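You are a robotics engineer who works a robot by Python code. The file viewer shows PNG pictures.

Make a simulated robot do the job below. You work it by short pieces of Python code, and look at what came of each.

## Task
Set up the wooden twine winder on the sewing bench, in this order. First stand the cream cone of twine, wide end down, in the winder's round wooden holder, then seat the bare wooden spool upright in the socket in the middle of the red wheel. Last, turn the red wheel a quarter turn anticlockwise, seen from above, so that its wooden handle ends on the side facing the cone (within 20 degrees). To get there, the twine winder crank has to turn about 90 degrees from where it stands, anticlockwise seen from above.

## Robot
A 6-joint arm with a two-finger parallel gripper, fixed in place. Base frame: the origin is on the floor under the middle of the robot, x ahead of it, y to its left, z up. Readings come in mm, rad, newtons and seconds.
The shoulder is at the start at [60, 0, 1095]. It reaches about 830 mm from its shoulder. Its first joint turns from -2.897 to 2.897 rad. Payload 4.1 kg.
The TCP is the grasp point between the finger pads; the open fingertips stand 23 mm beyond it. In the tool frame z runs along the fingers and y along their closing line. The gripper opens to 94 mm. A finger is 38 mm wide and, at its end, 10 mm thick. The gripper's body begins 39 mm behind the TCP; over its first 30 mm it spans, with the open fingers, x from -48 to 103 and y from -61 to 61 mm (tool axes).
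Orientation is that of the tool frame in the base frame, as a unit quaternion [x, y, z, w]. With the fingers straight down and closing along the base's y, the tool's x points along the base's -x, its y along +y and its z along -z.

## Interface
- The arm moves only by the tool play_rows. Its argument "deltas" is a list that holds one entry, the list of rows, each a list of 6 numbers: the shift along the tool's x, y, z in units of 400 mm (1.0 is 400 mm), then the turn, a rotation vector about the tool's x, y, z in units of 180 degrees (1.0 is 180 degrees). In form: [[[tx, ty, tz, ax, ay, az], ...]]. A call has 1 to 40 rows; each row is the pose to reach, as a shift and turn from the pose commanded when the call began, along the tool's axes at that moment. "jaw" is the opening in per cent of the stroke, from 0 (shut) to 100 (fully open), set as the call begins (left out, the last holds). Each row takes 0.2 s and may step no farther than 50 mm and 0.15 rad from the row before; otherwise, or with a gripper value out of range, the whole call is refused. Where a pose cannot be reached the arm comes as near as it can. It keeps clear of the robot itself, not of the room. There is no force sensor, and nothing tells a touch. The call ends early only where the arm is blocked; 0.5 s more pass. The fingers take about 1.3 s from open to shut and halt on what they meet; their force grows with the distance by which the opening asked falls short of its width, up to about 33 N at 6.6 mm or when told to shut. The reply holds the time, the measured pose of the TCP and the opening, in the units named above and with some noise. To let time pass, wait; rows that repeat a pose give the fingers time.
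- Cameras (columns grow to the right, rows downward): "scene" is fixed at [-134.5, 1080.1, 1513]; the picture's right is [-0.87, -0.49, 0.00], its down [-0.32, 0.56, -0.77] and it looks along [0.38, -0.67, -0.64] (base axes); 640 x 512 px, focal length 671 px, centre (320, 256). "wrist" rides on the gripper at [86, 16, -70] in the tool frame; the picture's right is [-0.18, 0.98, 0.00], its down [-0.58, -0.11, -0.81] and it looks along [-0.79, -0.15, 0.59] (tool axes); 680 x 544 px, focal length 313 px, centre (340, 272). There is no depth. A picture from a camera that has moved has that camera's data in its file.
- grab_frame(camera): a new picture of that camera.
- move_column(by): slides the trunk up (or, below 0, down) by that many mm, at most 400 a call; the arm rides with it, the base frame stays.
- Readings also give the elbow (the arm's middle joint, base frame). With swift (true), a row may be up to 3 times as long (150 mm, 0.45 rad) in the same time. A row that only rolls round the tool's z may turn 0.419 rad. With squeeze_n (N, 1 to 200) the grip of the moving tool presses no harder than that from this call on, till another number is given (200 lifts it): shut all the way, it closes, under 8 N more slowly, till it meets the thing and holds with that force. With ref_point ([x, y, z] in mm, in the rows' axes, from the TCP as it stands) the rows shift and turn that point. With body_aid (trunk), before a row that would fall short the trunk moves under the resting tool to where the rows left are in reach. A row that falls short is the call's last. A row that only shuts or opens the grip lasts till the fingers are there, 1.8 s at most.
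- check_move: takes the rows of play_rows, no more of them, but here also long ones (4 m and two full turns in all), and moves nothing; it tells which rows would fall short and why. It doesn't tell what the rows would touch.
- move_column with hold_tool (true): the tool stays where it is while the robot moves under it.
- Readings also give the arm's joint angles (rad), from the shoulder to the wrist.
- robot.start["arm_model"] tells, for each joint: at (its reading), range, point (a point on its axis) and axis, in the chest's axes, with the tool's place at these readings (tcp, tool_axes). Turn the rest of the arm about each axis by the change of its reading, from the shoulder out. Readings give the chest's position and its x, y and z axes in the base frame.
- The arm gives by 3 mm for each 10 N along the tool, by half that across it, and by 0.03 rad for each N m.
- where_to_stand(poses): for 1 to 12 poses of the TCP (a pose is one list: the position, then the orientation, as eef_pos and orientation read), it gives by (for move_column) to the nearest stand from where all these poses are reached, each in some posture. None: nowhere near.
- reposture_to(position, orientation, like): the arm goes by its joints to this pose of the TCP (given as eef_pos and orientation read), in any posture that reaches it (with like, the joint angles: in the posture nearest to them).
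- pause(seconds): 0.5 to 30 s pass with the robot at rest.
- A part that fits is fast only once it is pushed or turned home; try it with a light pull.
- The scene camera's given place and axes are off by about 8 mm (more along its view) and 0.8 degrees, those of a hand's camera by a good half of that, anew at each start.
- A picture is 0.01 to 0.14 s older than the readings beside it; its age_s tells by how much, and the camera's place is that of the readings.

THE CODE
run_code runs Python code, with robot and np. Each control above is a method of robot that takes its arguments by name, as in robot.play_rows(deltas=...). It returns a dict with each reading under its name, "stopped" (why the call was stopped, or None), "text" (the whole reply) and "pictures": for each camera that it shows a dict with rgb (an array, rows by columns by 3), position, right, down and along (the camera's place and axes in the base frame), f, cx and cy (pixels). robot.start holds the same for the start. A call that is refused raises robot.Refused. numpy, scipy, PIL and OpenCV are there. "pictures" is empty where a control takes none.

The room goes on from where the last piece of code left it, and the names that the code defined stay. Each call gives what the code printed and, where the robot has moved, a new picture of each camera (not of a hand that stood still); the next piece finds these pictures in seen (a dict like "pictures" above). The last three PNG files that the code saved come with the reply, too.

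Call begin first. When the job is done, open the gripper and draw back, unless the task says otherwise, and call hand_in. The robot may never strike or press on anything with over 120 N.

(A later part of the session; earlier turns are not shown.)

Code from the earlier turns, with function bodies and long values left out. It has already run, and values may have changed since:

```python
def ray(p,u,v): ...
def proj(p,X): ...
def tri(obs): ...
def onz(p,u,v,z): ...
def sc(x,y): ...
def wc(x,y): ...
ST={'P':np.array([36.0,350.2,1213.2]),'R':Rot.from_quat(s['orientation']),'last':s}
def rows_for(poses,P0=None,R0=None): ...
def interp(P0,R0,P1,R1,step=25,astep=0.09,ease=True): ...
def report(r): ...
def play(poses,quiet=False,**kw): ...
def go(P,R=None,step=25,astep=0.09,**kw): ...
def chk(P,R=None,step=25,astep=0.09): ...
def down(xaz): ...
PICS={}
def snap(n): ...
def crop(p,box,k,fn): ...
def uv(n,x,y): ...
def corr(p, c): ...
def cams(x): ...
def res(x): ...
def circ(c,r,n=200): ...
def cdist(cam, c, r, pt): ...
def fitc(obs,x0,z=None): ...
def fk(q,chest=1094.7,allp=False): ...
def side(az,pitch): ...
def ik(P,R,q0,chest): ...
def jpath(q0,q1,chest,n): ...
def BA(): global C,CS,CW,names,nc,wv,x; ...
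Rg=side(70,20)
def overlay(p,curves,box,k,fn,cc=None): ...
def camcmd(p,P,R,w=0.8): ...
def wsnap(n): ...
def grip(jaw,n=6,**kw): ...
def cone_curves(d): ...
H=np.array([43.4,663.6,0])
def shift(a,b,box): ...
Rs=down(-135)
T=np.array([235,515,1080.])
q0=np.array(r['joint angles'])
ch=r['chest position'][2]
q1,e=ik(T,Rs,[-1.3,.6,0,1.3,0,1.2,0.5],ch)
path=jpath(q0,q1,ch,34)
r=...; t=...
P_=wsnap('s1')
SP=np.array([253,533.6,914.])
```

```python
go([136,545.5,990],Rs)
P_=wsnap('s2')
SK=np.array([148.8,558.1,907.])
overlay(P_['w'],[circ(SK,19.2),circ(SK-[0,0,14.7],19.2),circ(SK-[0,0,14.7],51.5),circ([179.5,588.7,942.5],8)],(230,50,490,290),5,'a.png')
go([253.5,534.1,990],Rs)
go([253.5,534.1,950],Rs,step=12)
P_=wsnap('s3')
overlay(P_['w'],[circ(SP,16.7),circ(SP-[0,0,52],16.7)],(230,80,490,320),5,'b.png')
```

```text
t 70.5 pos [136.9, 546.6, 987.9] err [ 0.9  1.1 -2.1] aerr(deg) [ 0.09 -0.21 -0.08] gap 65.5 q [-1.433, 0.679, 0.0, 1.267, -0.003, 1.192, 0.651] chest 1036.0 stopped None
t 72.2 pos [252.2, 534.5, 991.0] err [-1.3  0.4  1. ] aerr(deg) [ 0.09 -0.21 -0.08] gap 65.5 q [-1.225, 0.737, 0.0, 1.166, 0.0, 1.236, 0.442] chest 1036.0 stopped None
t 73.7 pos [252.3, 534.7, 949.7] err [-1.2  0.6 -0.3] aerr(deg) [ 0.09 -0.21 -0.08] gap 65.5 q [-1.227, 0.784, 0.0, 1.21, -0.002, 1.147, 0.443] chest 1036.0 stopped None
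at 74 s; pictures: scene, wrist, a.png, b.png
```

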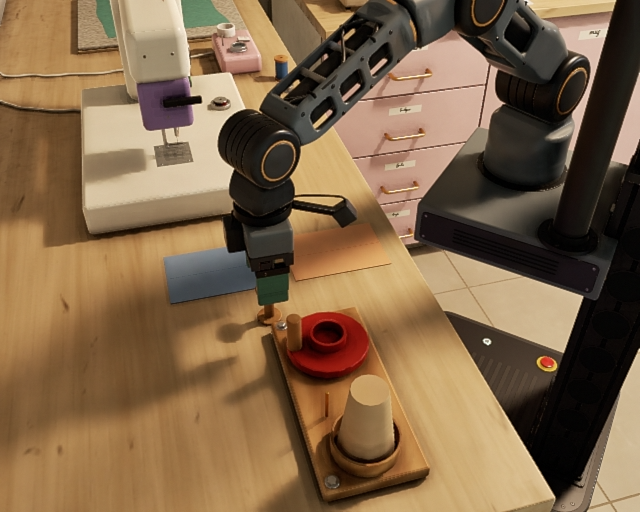

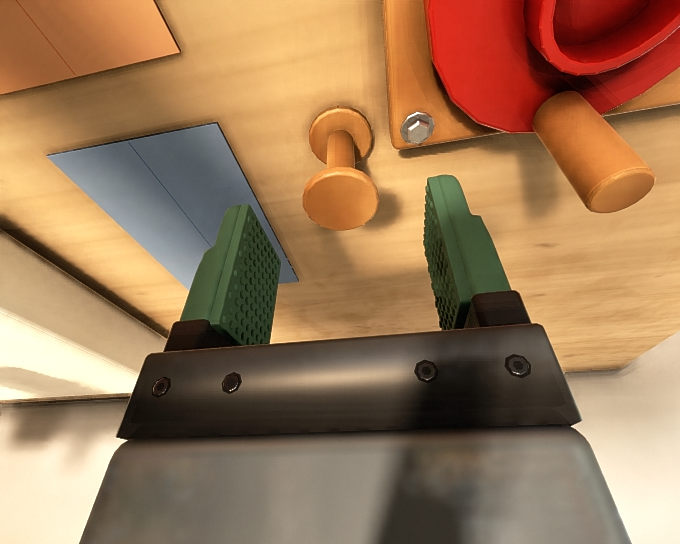

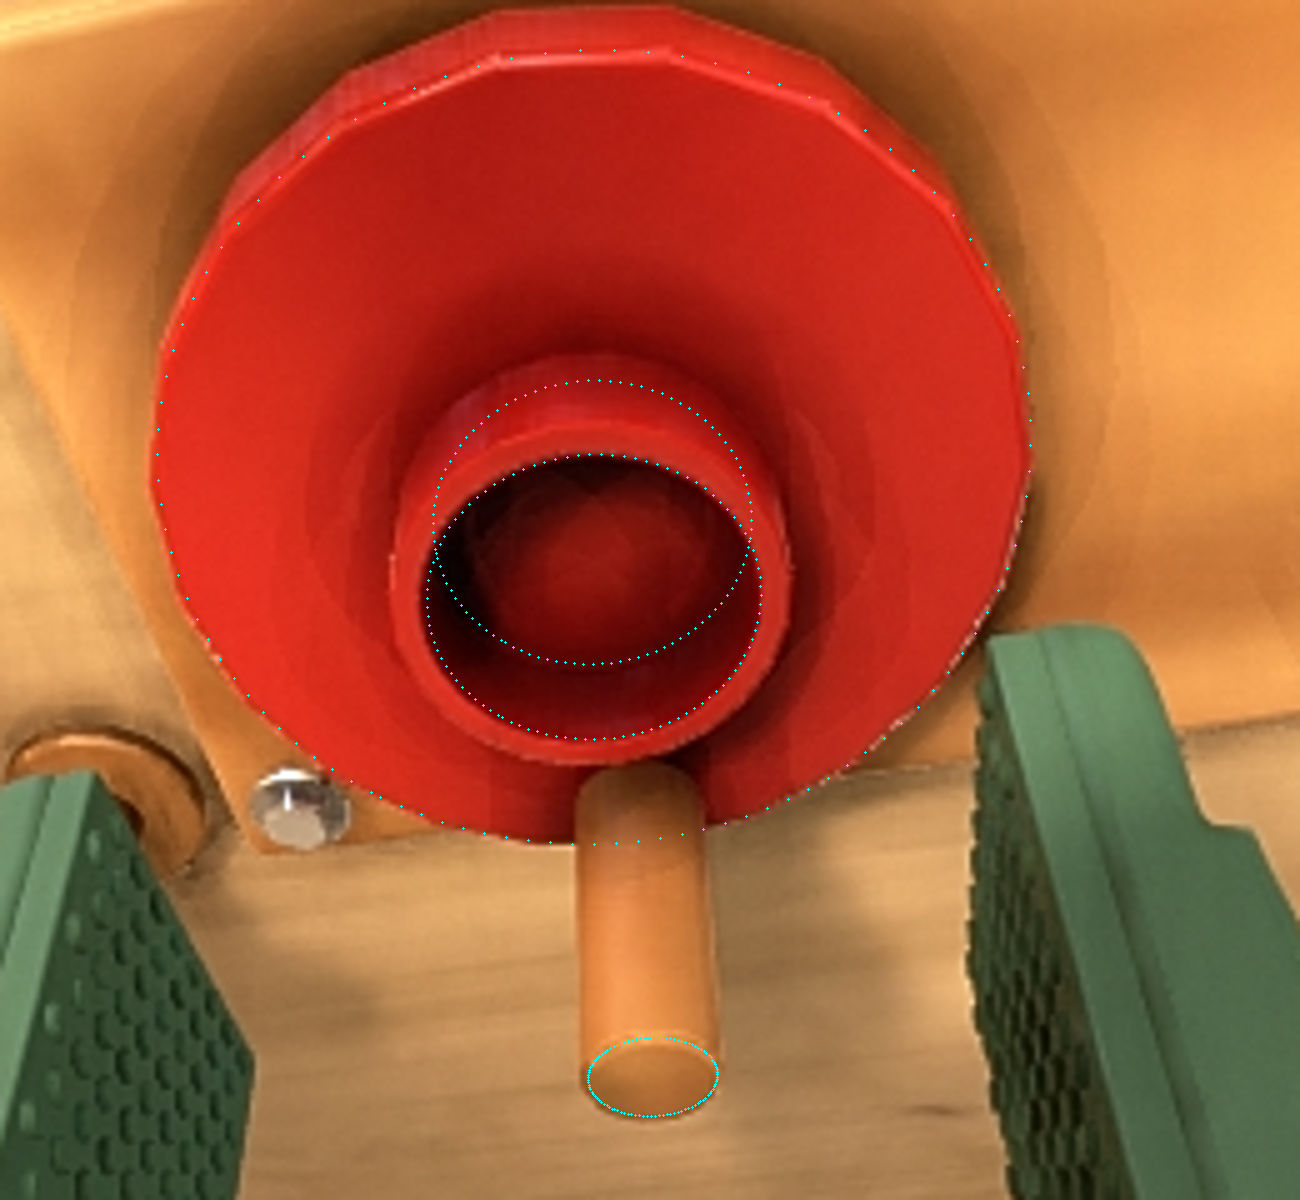

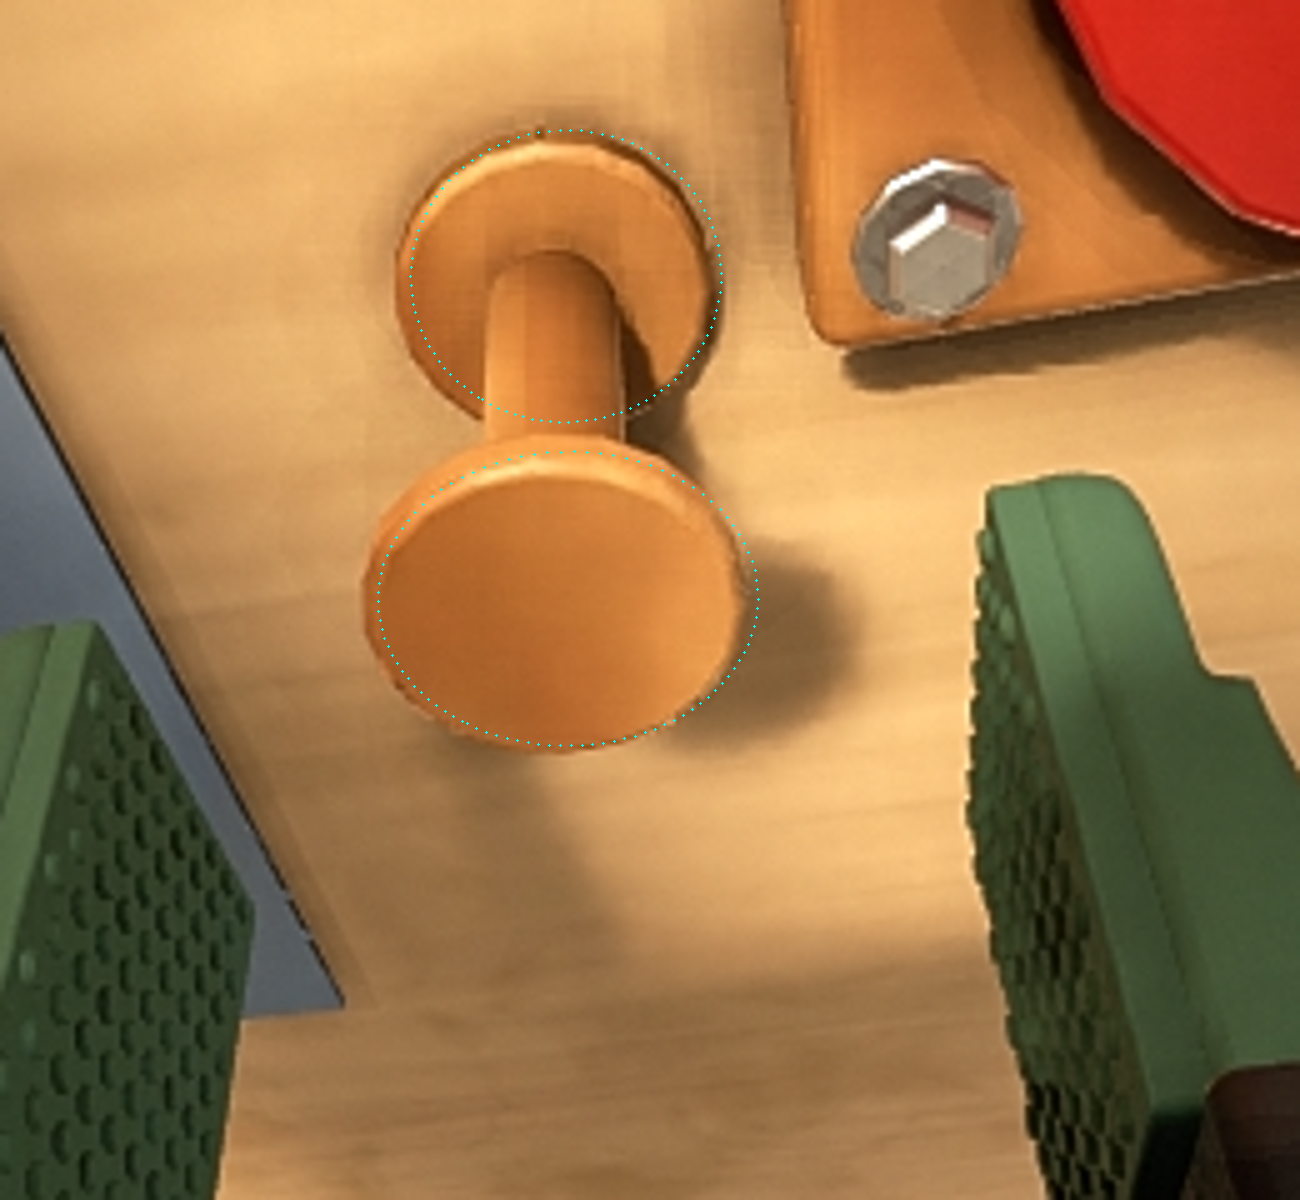

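```python
GS=np.array([253.8,533.9,916.])
go(GS,Rs,step=9,jaw=58)
grip(42,4)
P_=wsnap('s4')
SP=np.array([254.4,533.3,914.])
overlay(P_['w'],[circ(SP,16.7),circ(SP-[0,0,52],16.7)],(230,100,490,340),4,'a.png')
grip(0,8,squeeze_n=15)
P_=wsnap('s5')
overlay(P_['w'],[circ(SP,16.7),circ(SP-[0,0,52],16.7)],(230,100,490,340),4,'b.png')
```

```text
t 75.0 pos [253.0, 534.3, 915.7] err [-0.8  0.4 -0.3] aerr(deg) [ 0.04 -0.11 -0.08] gap 54.5 q [-1.223, 0.826, 0.0, 1.239, -0.002, 1.075, 0.442] chest 1036.0 stopped None
t 76.8 pos [253.0, 534.5, 915.2] err [-0.8  0.6 -0.8] aerr(deg) [-0.06 -0.15 -0.08] gap 39.3 q [-1.225, 0.826, 0.0, 1.237, -0.002, 1.075, 0.442] chest 1036.0 stopped None
t 79.2 pos [253.8, 534.5, 917.9] err [0.  0.6 1.9] aerr(deg) [ 0.09 -0.21 -0.08] gap 32.9 q [-1.225, 0.826, 0.0, 1.236, -0.003, 1.079, 0.443] chest 1036.0 stopped None
at 79 s; pictures: scene, wrist, a.png, b.png
```

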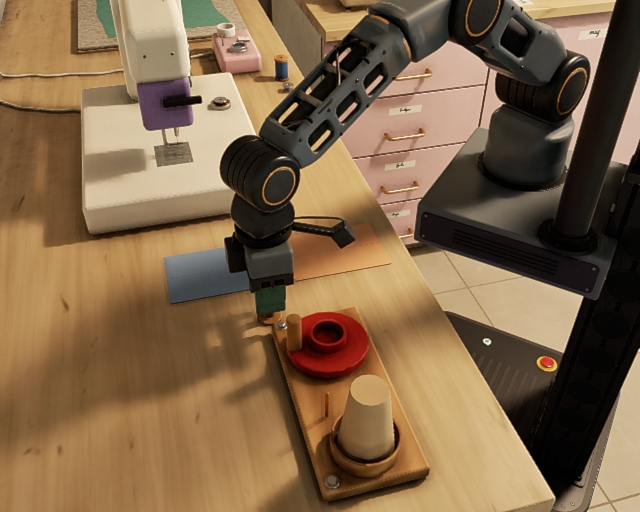

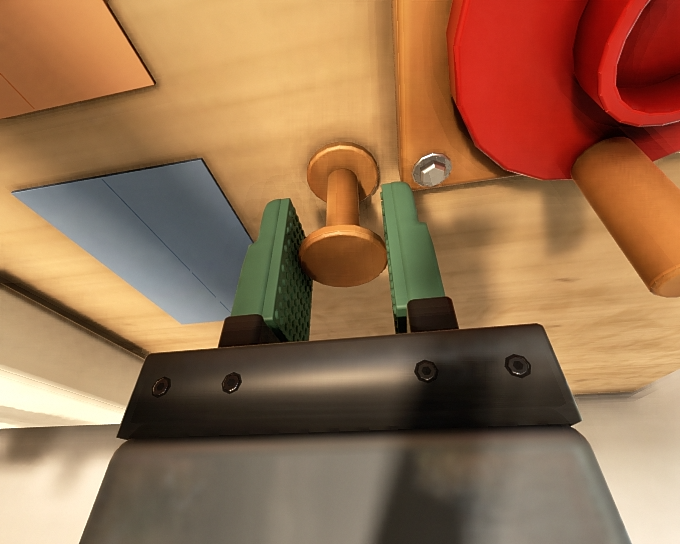

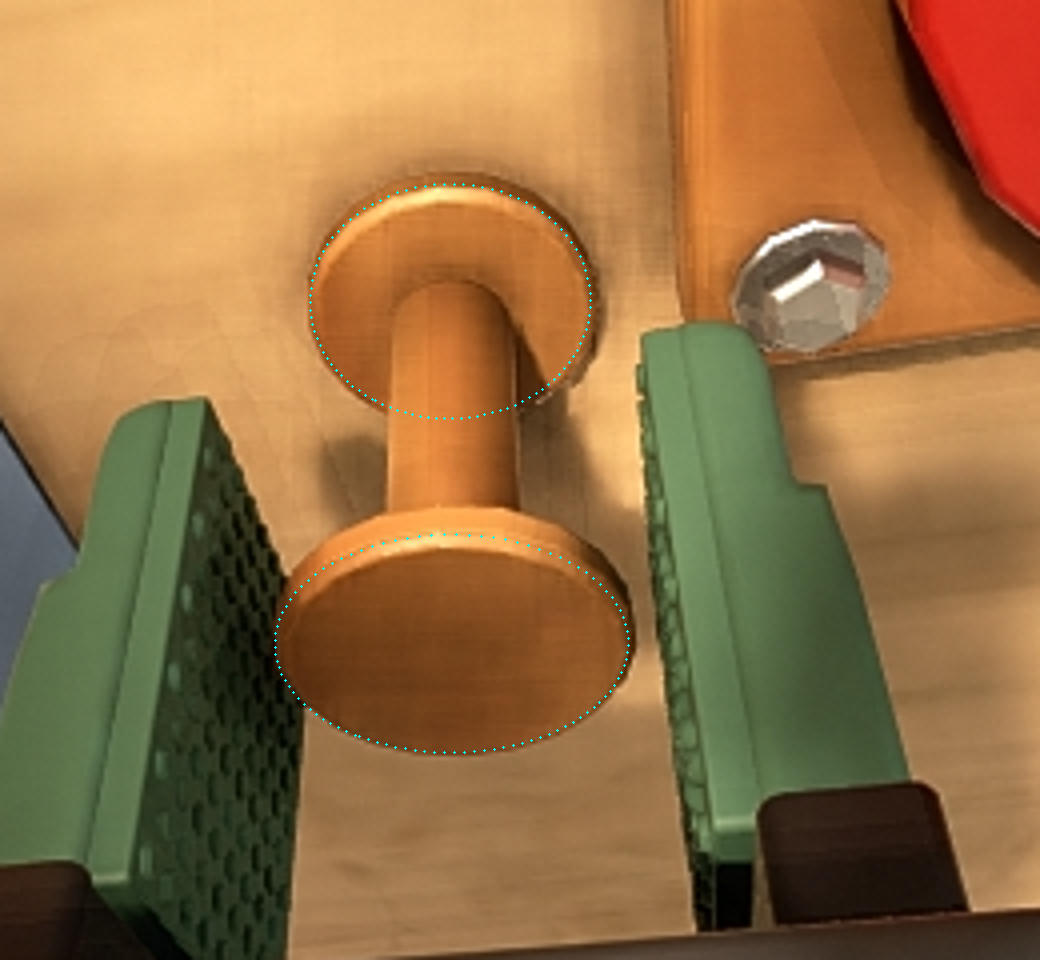

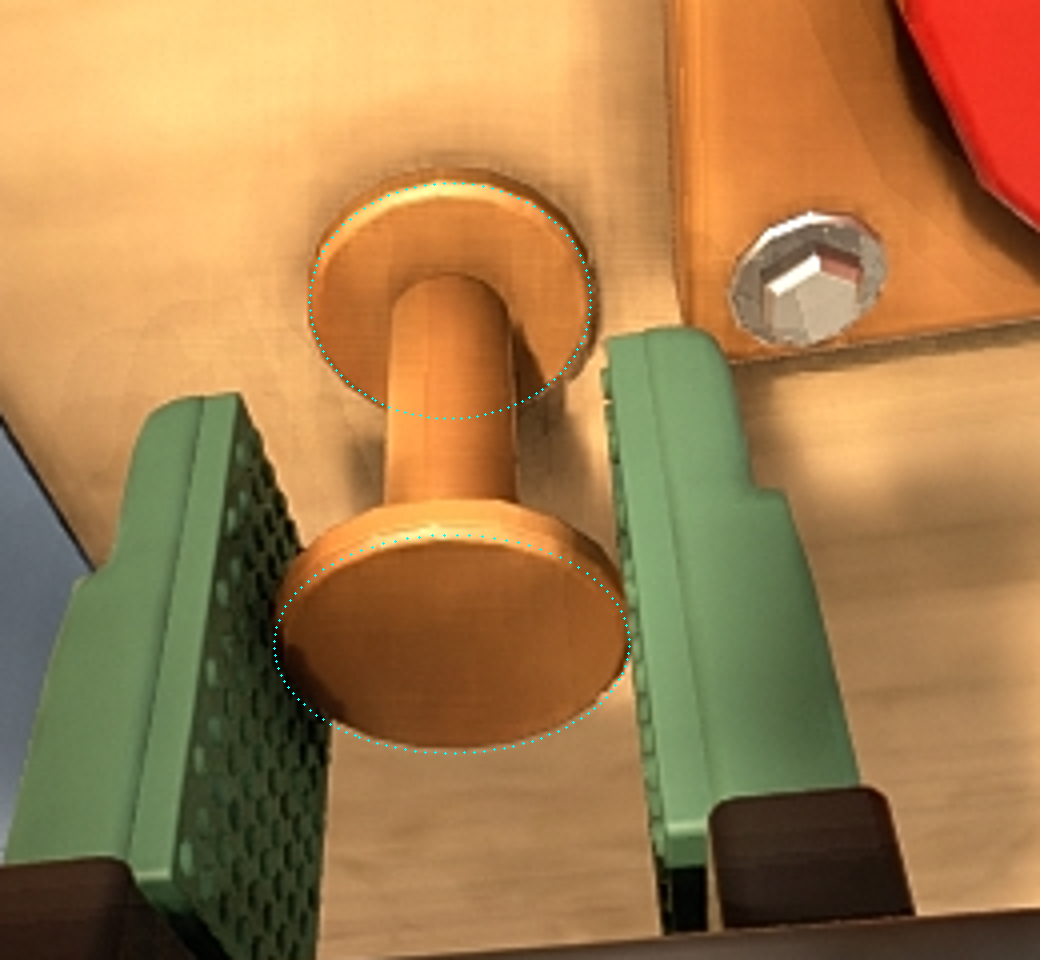

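```python
go(GS+[0,0,15],Rs,step=6)
go(GS+[0,0,98],Rs,step=18)
P_=wsnap('s6')
print('spool in hand',shift(PICS['s5']['wrist'],P_['wrist'],(322,165,362,240)))
K=np.array([148.8,558.1,0])
go(K+[0,0,1014],Rs,step=18)
go(K+[0,0,968],Rs,step=10)
P_=wsnap('s7')
d=ST['P']-GS
overlay(P_['w'],[circ(SP+d-[0,0,53],16.7),circ(SK,19.2)],(230,70,490,310),5,'a.png')
crop(P_['scene'],(260,260,400,400),7,'b.png')
```

```text
t 80.4 pos [252.3, 535.9, 931.2] err [-1.5  2.   0.2] aerr(deg) [-0.06 -0.15 -0.08] gap 32.9 q [-1.225, 0.808, 0.0, 1.223, -0.002, 1.108, 0.442] chest 1036.0 stopped None
t 81.9 pos [251.4, 533.5, 1012.3] err [-2.4 -0.4 -1.7] aerr(deg) [-0.06 -0.15 -0.08] gap 32.9 q [-1.225, 0.721, 0.0, 1.122, -0.002, 1.297, 0.443] chest 1036.0 stopped None
spool in hand [ 0.63 -0.4 ]
t 83.8 pos [146.4, 558.0, 1014.4] err [-2.4 -0.1  0.4] aerr(deg) [-0.06 -0.15 -0.08] gap 32.9 q [-1.417, 0.714, 0.0, 1.131, -0.003, 1.297, 0.635] chest 1036.0 stopped None
t 85.4 pos [148.3, 559.5, 968.9] err [-0.5  1.4  0.9] aerr(deg) [ 0.09 -0.21 -0.08] gap 32.9 q [-1.415, 0.754, 0.0, 1.199, -0.003, 1.187, 0.632] chest 1036.0 stopped None
at 85 s; pictures: scene, wrist, a.png, b.png
```

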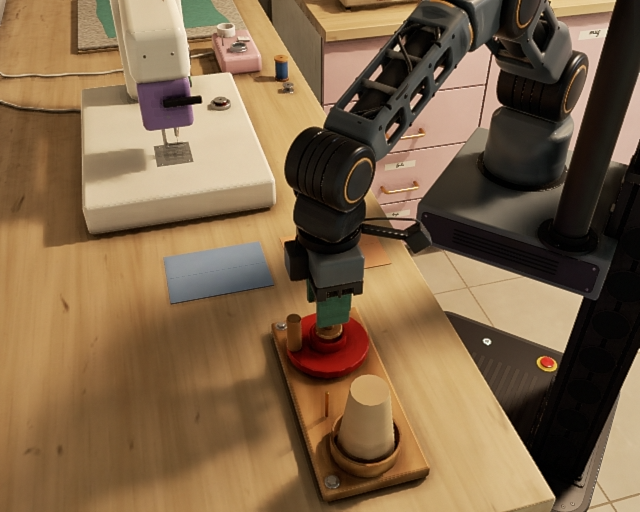

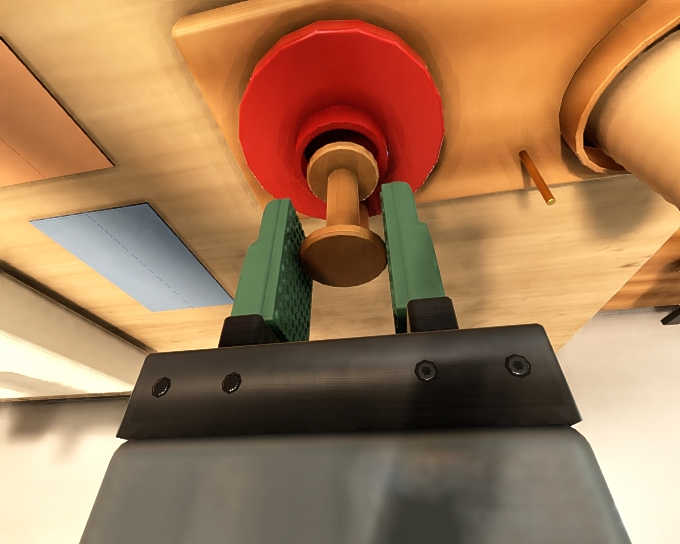

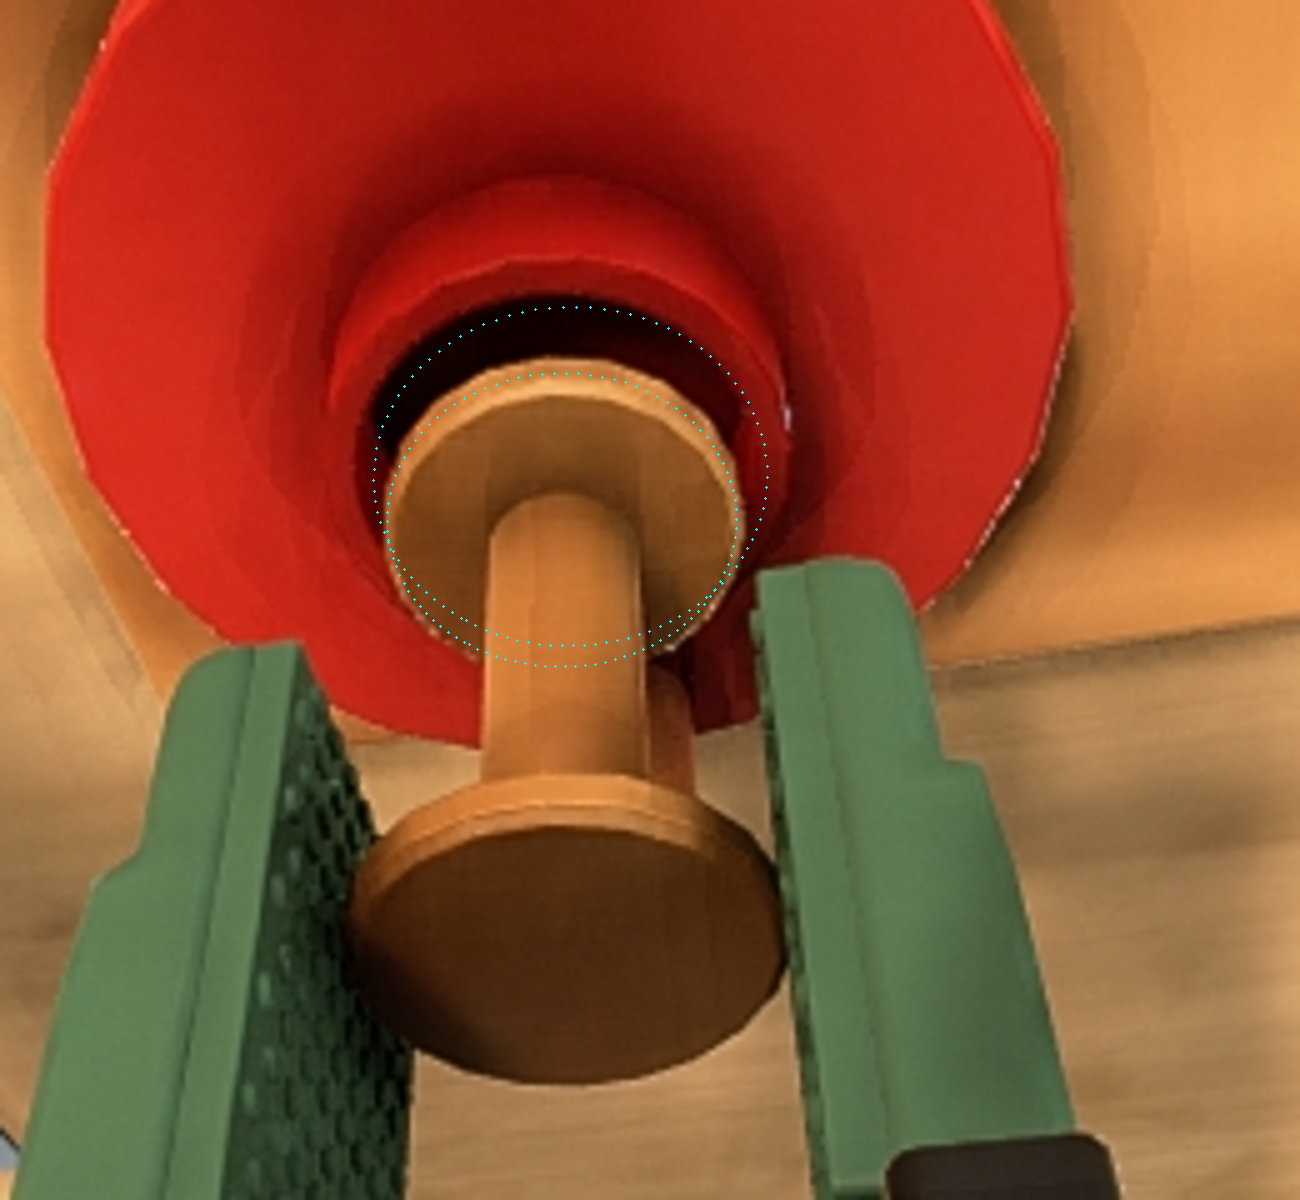

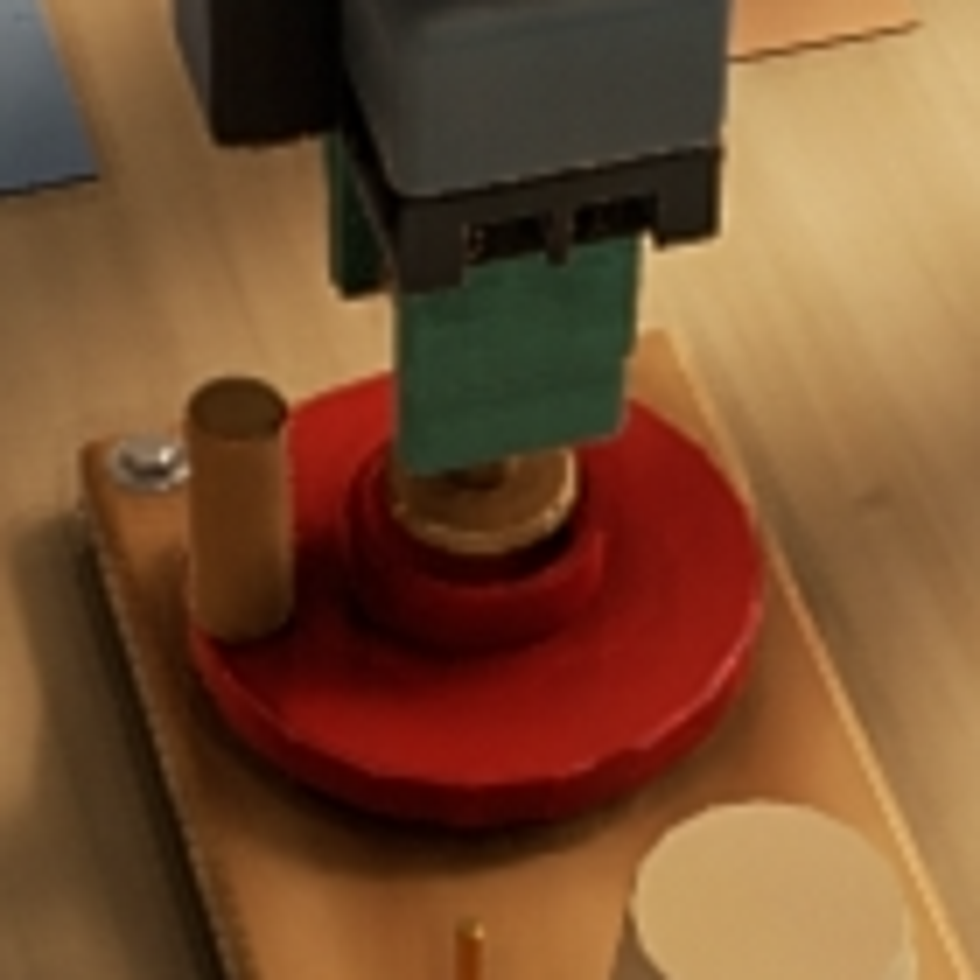

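```python
K=np.array([149.3,557.6,0])
go(K+[0,0,965],Rs,step=3,quiet=True)
go(K+[0,0,952],Rs,step=3)
prev=wsnap('s8')
print('in hand',shift(PICS['s7']['wrist'],prev['wrist'],(325,200,362,245)))
crop(prev['wrist'],(230,70,490,310),4,'a.png')
for z in (950,948,946.5):
    r=go(K+[0,0,z],Rs,quiet=True);robot.pause(seconds=0.5);cur=wsnap('t')
    print(z,r['eef_pos'],r['finger_gap'],'bg',shift(prev['wrist'],cur['wrist'],(500,130,600,220)),'spool',shift(prev['wrist'],cur['wrist'],(320,215,365,290)),'scene',shift(prev['scene'],cur['scene'],(290,230,370,300)))
    prev=cur
crop(prev['wrist'],(230,70,490,310),4,'b.png')
```

```text
t 88.0 pos [147.5, 557.4, 952.5] err [-1.8 -0.2  0.5] aerr(deg) [ 0.13 -0.32 -0.08] gap 32.9 q [-1.415, 0.764, 0.0, 1.232, -0.005, 1.141, 0.635] chest 1036.0 stopped None
in hand [0.46 0.33]
950 [148.4, 557.9, 950.9] 32.9 bg [0.25 1.82] spool [-0.04 -0.  ] scene [-0.31  1.25]
948 [147.6, 558.9, 949.1] 32.9 bg [0.77 1.11] spool [0.05 0.03] scene [-0.13  0.78]
946.5 [147.6, 558.8, 949.1] 32.9 bg [-0.05 -0.02] spool [0.01 0.02] scene [0.01 0.05]
at 91 s; pictures: scene, wrist, a.png, b.png
```

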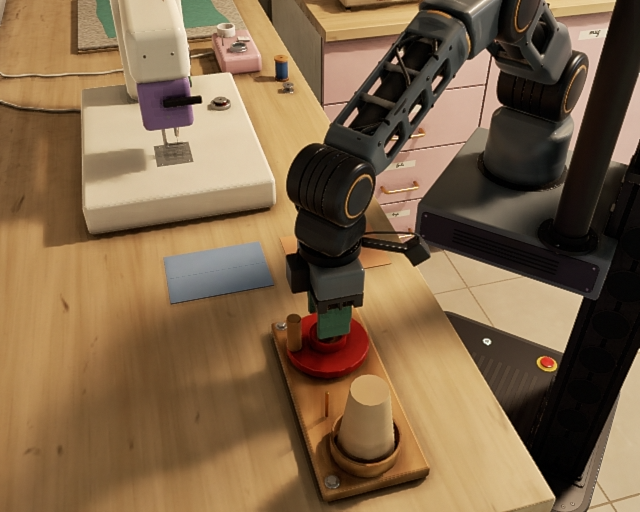

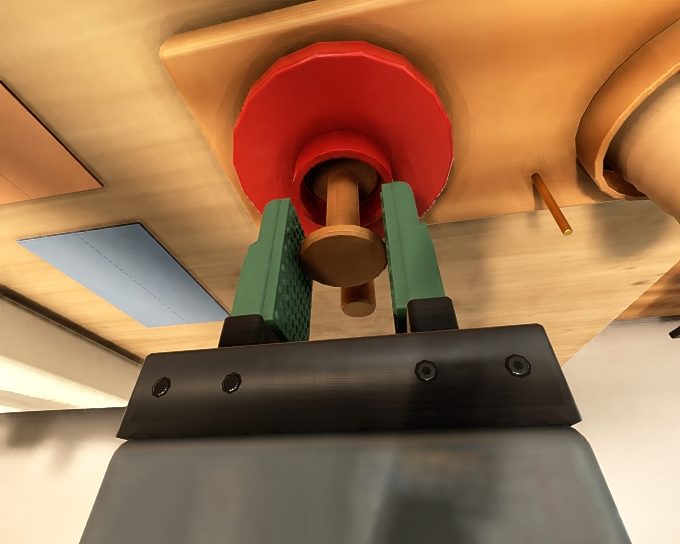

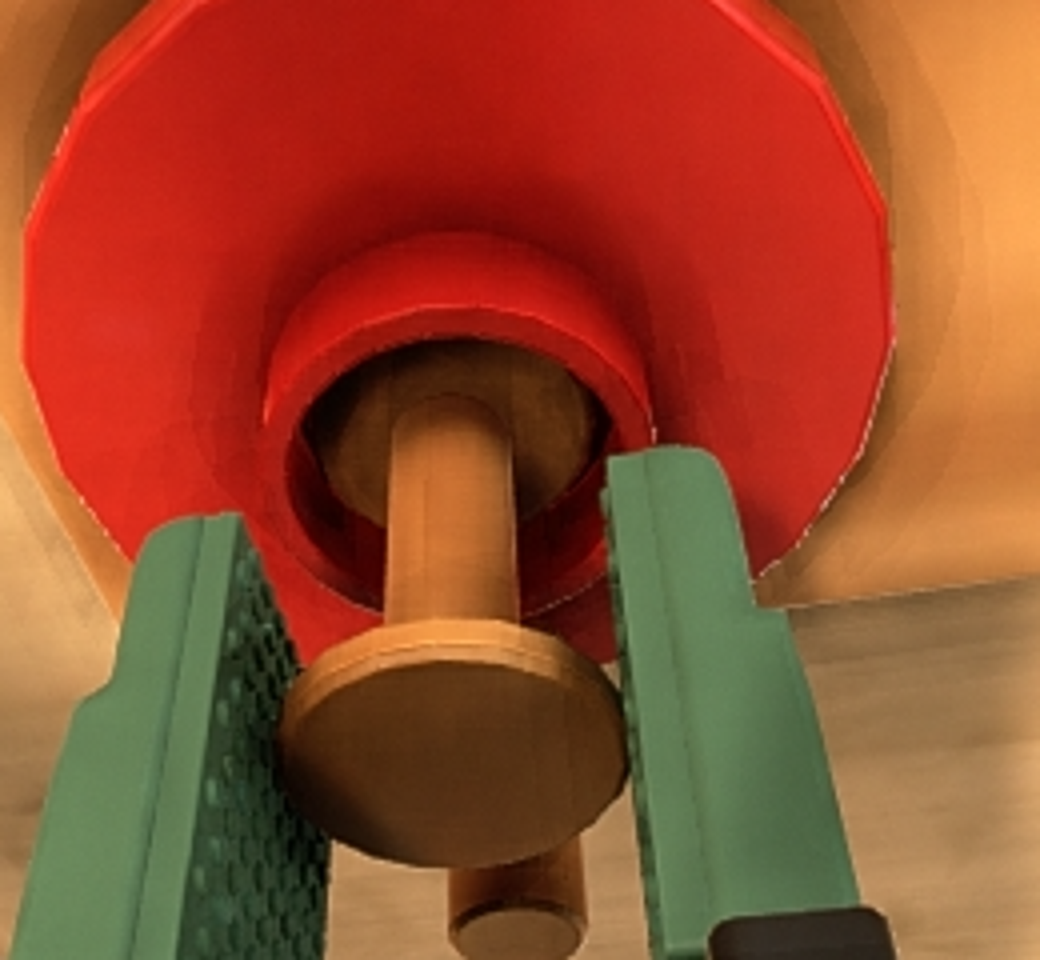

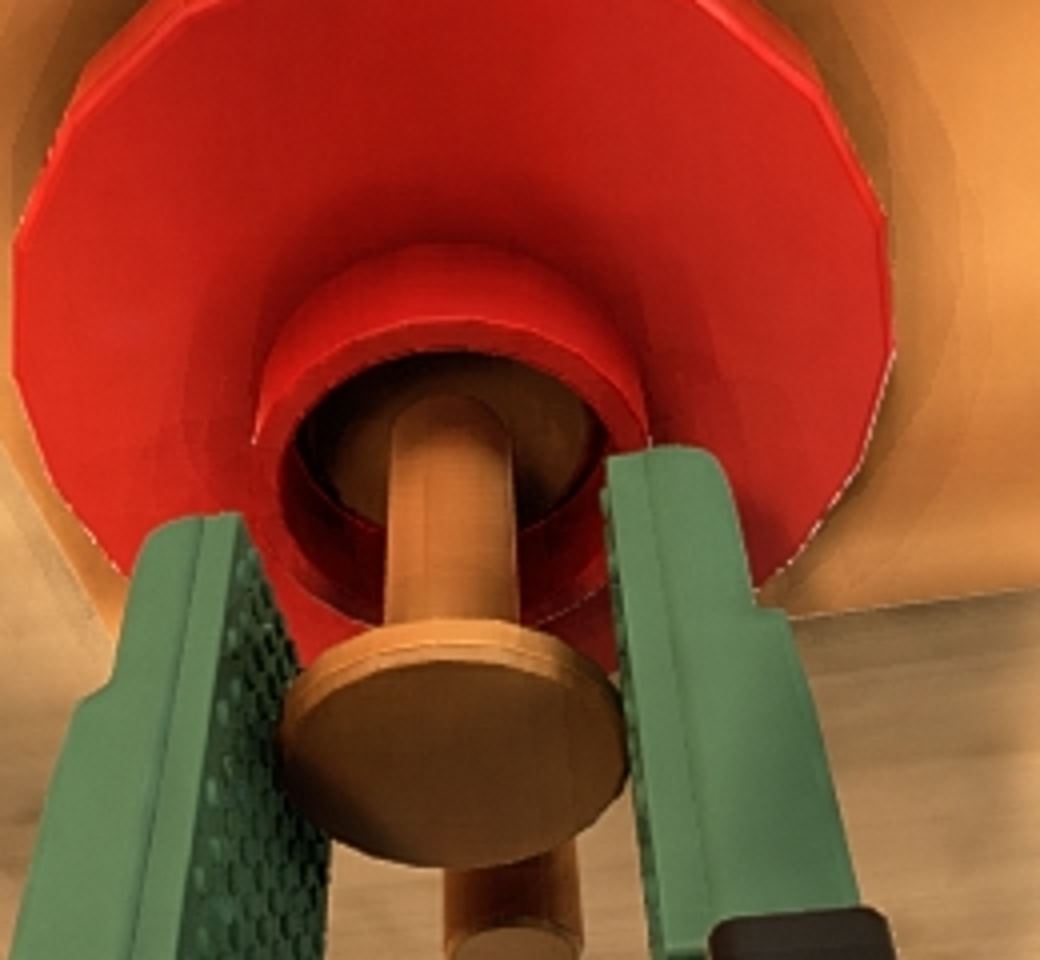

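```python
go(K+[0,0,948],Rs)
grip(52,6)
go(K+[0,0,990],Rs,step=10)
P_=wsnap('s9')
overlay(P_['w'],[circ([149,557.9,946],16.7),circ([149,557.9,907],19.2),circ([179.5,588.7,942.5],8.4)],(230,70,490,310),4,'a.png')
WC=np.array([149.0,557.9,0])
def arc(a,rad=47.5,z=940): 
    return WC+[rad*np.cos(np.radians(a)),rad*np.sin(np.radians(a)),z],down(a-180)
go(*arc(45.3,z=985),jaw=42)
P_=wsnap('h0')
overlay(P_['w'],[circ([149,557.9,946],16.7),circ([179.5,588.7,942.5],8.4)],(230,30,490,270),4,'b.png')
crop(P_['scene'],(260,260,400,400),6,'c.png')
```

```text
t 91.4 pos [147.6, 558.8, 949.1] err [-1.7  1.2  1.1] aerr(deg) [ 0.09 -0.21 -0.08] gap 32.9 q [-1.415, 0.771, 0.0, 1.23, -0.002, 1.138, 0.634] chest 1035.9 stopped None
t 93.2 pos [147.3, 556.7, 948.5] err [-2.  -0.9  0.5] aerr(deg) [ 0.09 -0.21 -0.08] gap 49.0 q [-1.415, 0.771, 0.0, 1.232, -0.002, 1.134, 0.632] chest 1036.0 stopped None
t 94.7 pos [148.9, 558.4, 990.4] err [-0.4  0.8  0.4] aerr(deg) [ 0.09 -0.21 -0.08] gap 49.0 q [-1.414, 0.726, 0.0, 1.182, -0.002, 1.23, 0.632] chest 1036.0 stopped None
t 95.9 pos [182.1, 592.4, 985.5] err [-0.31  0.74  0.5 ] aerr(deg) [-0.26  0.02 -0.12] gap 41.0 q [-1.368, 0.909, 0.0, 0.874, 0.0, 1.361, 0.579] chest 1036.0 stopped None
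at 96 s; pictures: scene, wrist, a.png, b.png, c.png
```

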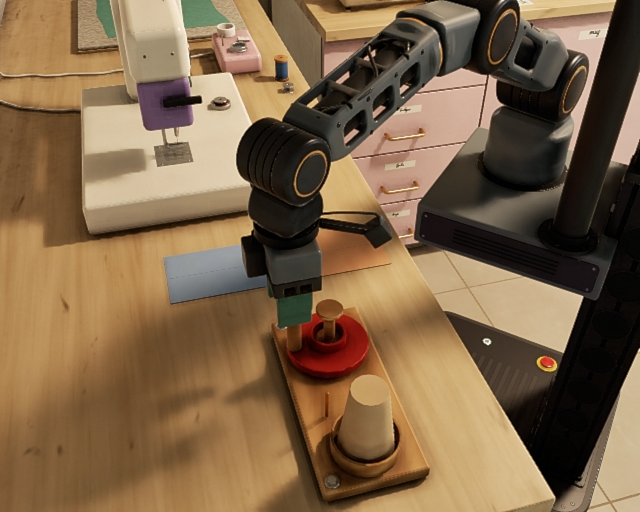

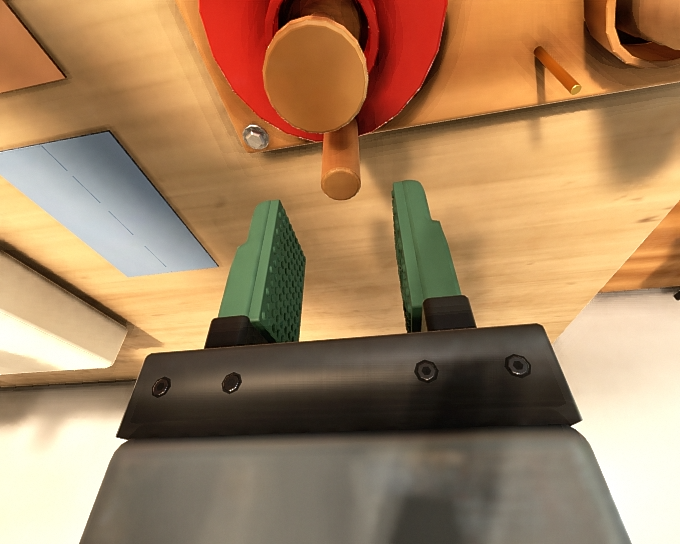

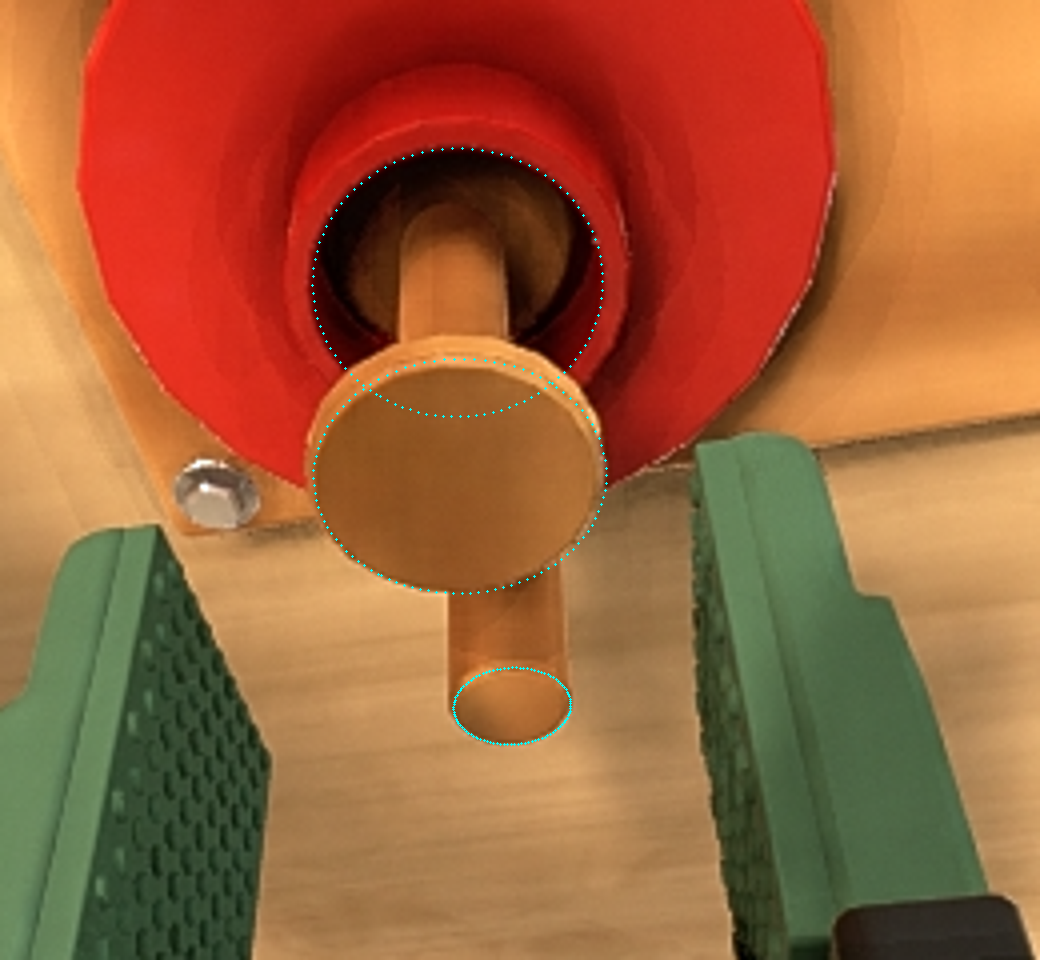

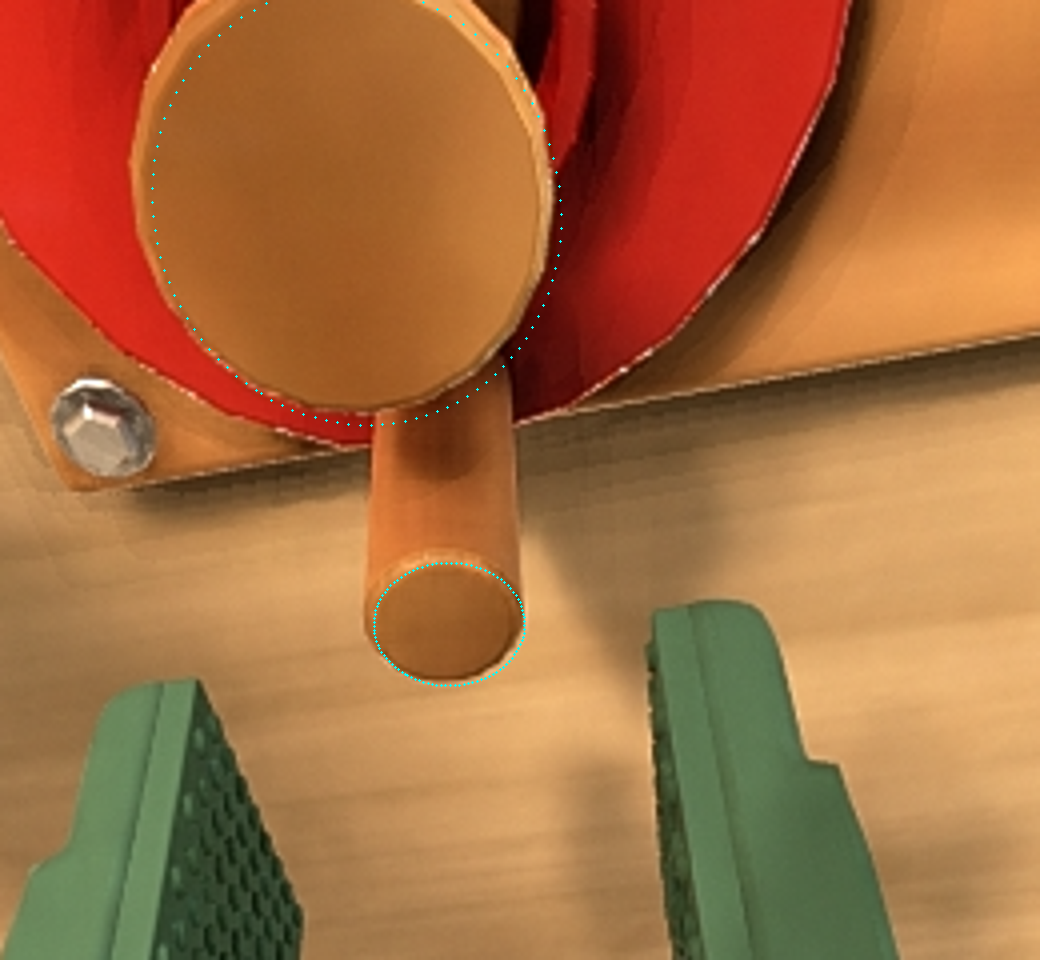

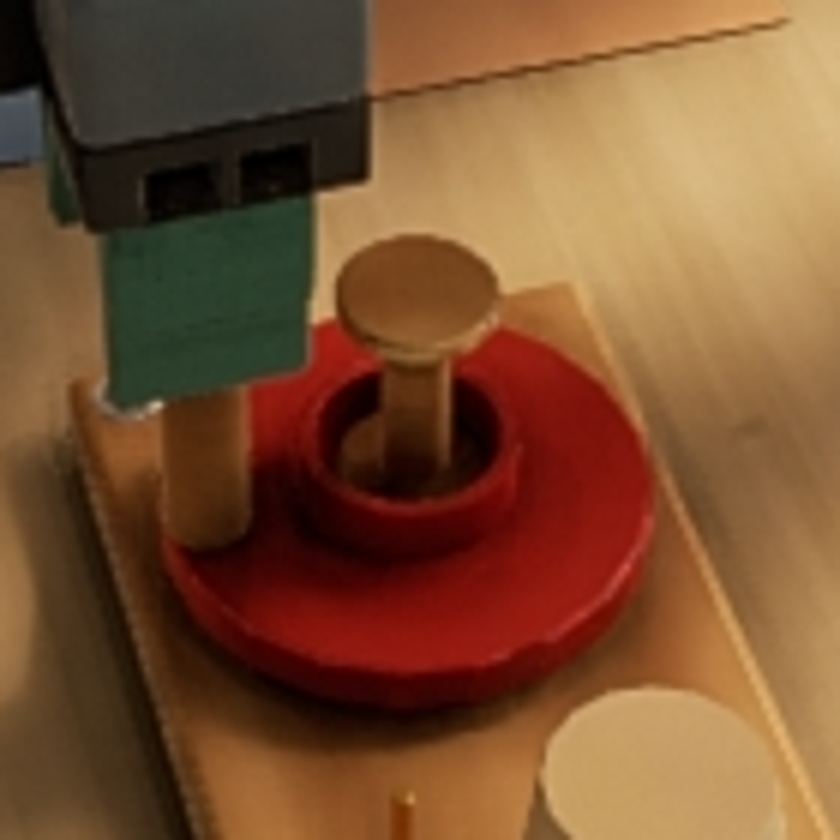

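```python
go(*arc(45.3,z=940),step=9)
print(robot.check_move(deltas=[rows_for([arc(a) for a in np.linspace(45.3,135,31)[1:]])])['text'])
grip(0,8,squeeze_n=15)
P_=wsnap('h1');crop(P_['wrist'],(200,30,500,330),3,'a.png')
play([arc(a) for a in [46.3,48,50.5,53,55.5,58,60.5,63,65]])
P_=wsnap('h2');crop(P_['wrist'],(200,30,500,330),3,'b.png')
crop(P_['scene'],(260,260,400,400),6,'c.png')
```

```text
t 97.7 pos [181.0, 590.0, 940.7] err [-1.41 -1.66  0.7 ] aerr(deg) [ 0.02  0.26 -0.12] gap 39.0 q [-1.367, 0.934, 0.0, 0.967, 0.005, 1.241, 0.576] chest 1036.0 stopped None
every row is in reach
t 100.9 pos [182.1, 591.2, 940.5] err [-0.31 -0.46  0.5 ] aerr(deg) [-0.19  0.17 -0.27] gap 17.9 q [-1.368, 0.939, 0.0, 0.956, 0.003, 1.248, 0.579] chest 1036.0 stopped None
t 103.1 pos [168.0, 601.5, 940.1] err [-1.07  0.55  0.1 ] aerr(deg) [-0.22  0.13 -0.07] gap 17.9 q [-1.393, 0.976, 0.0, 0.892, 0.002, 1.279, 0.257] chest 1036.0 stopped None
at 103 s; pictures: scene, wrist, a.png, b.png, c.png
```

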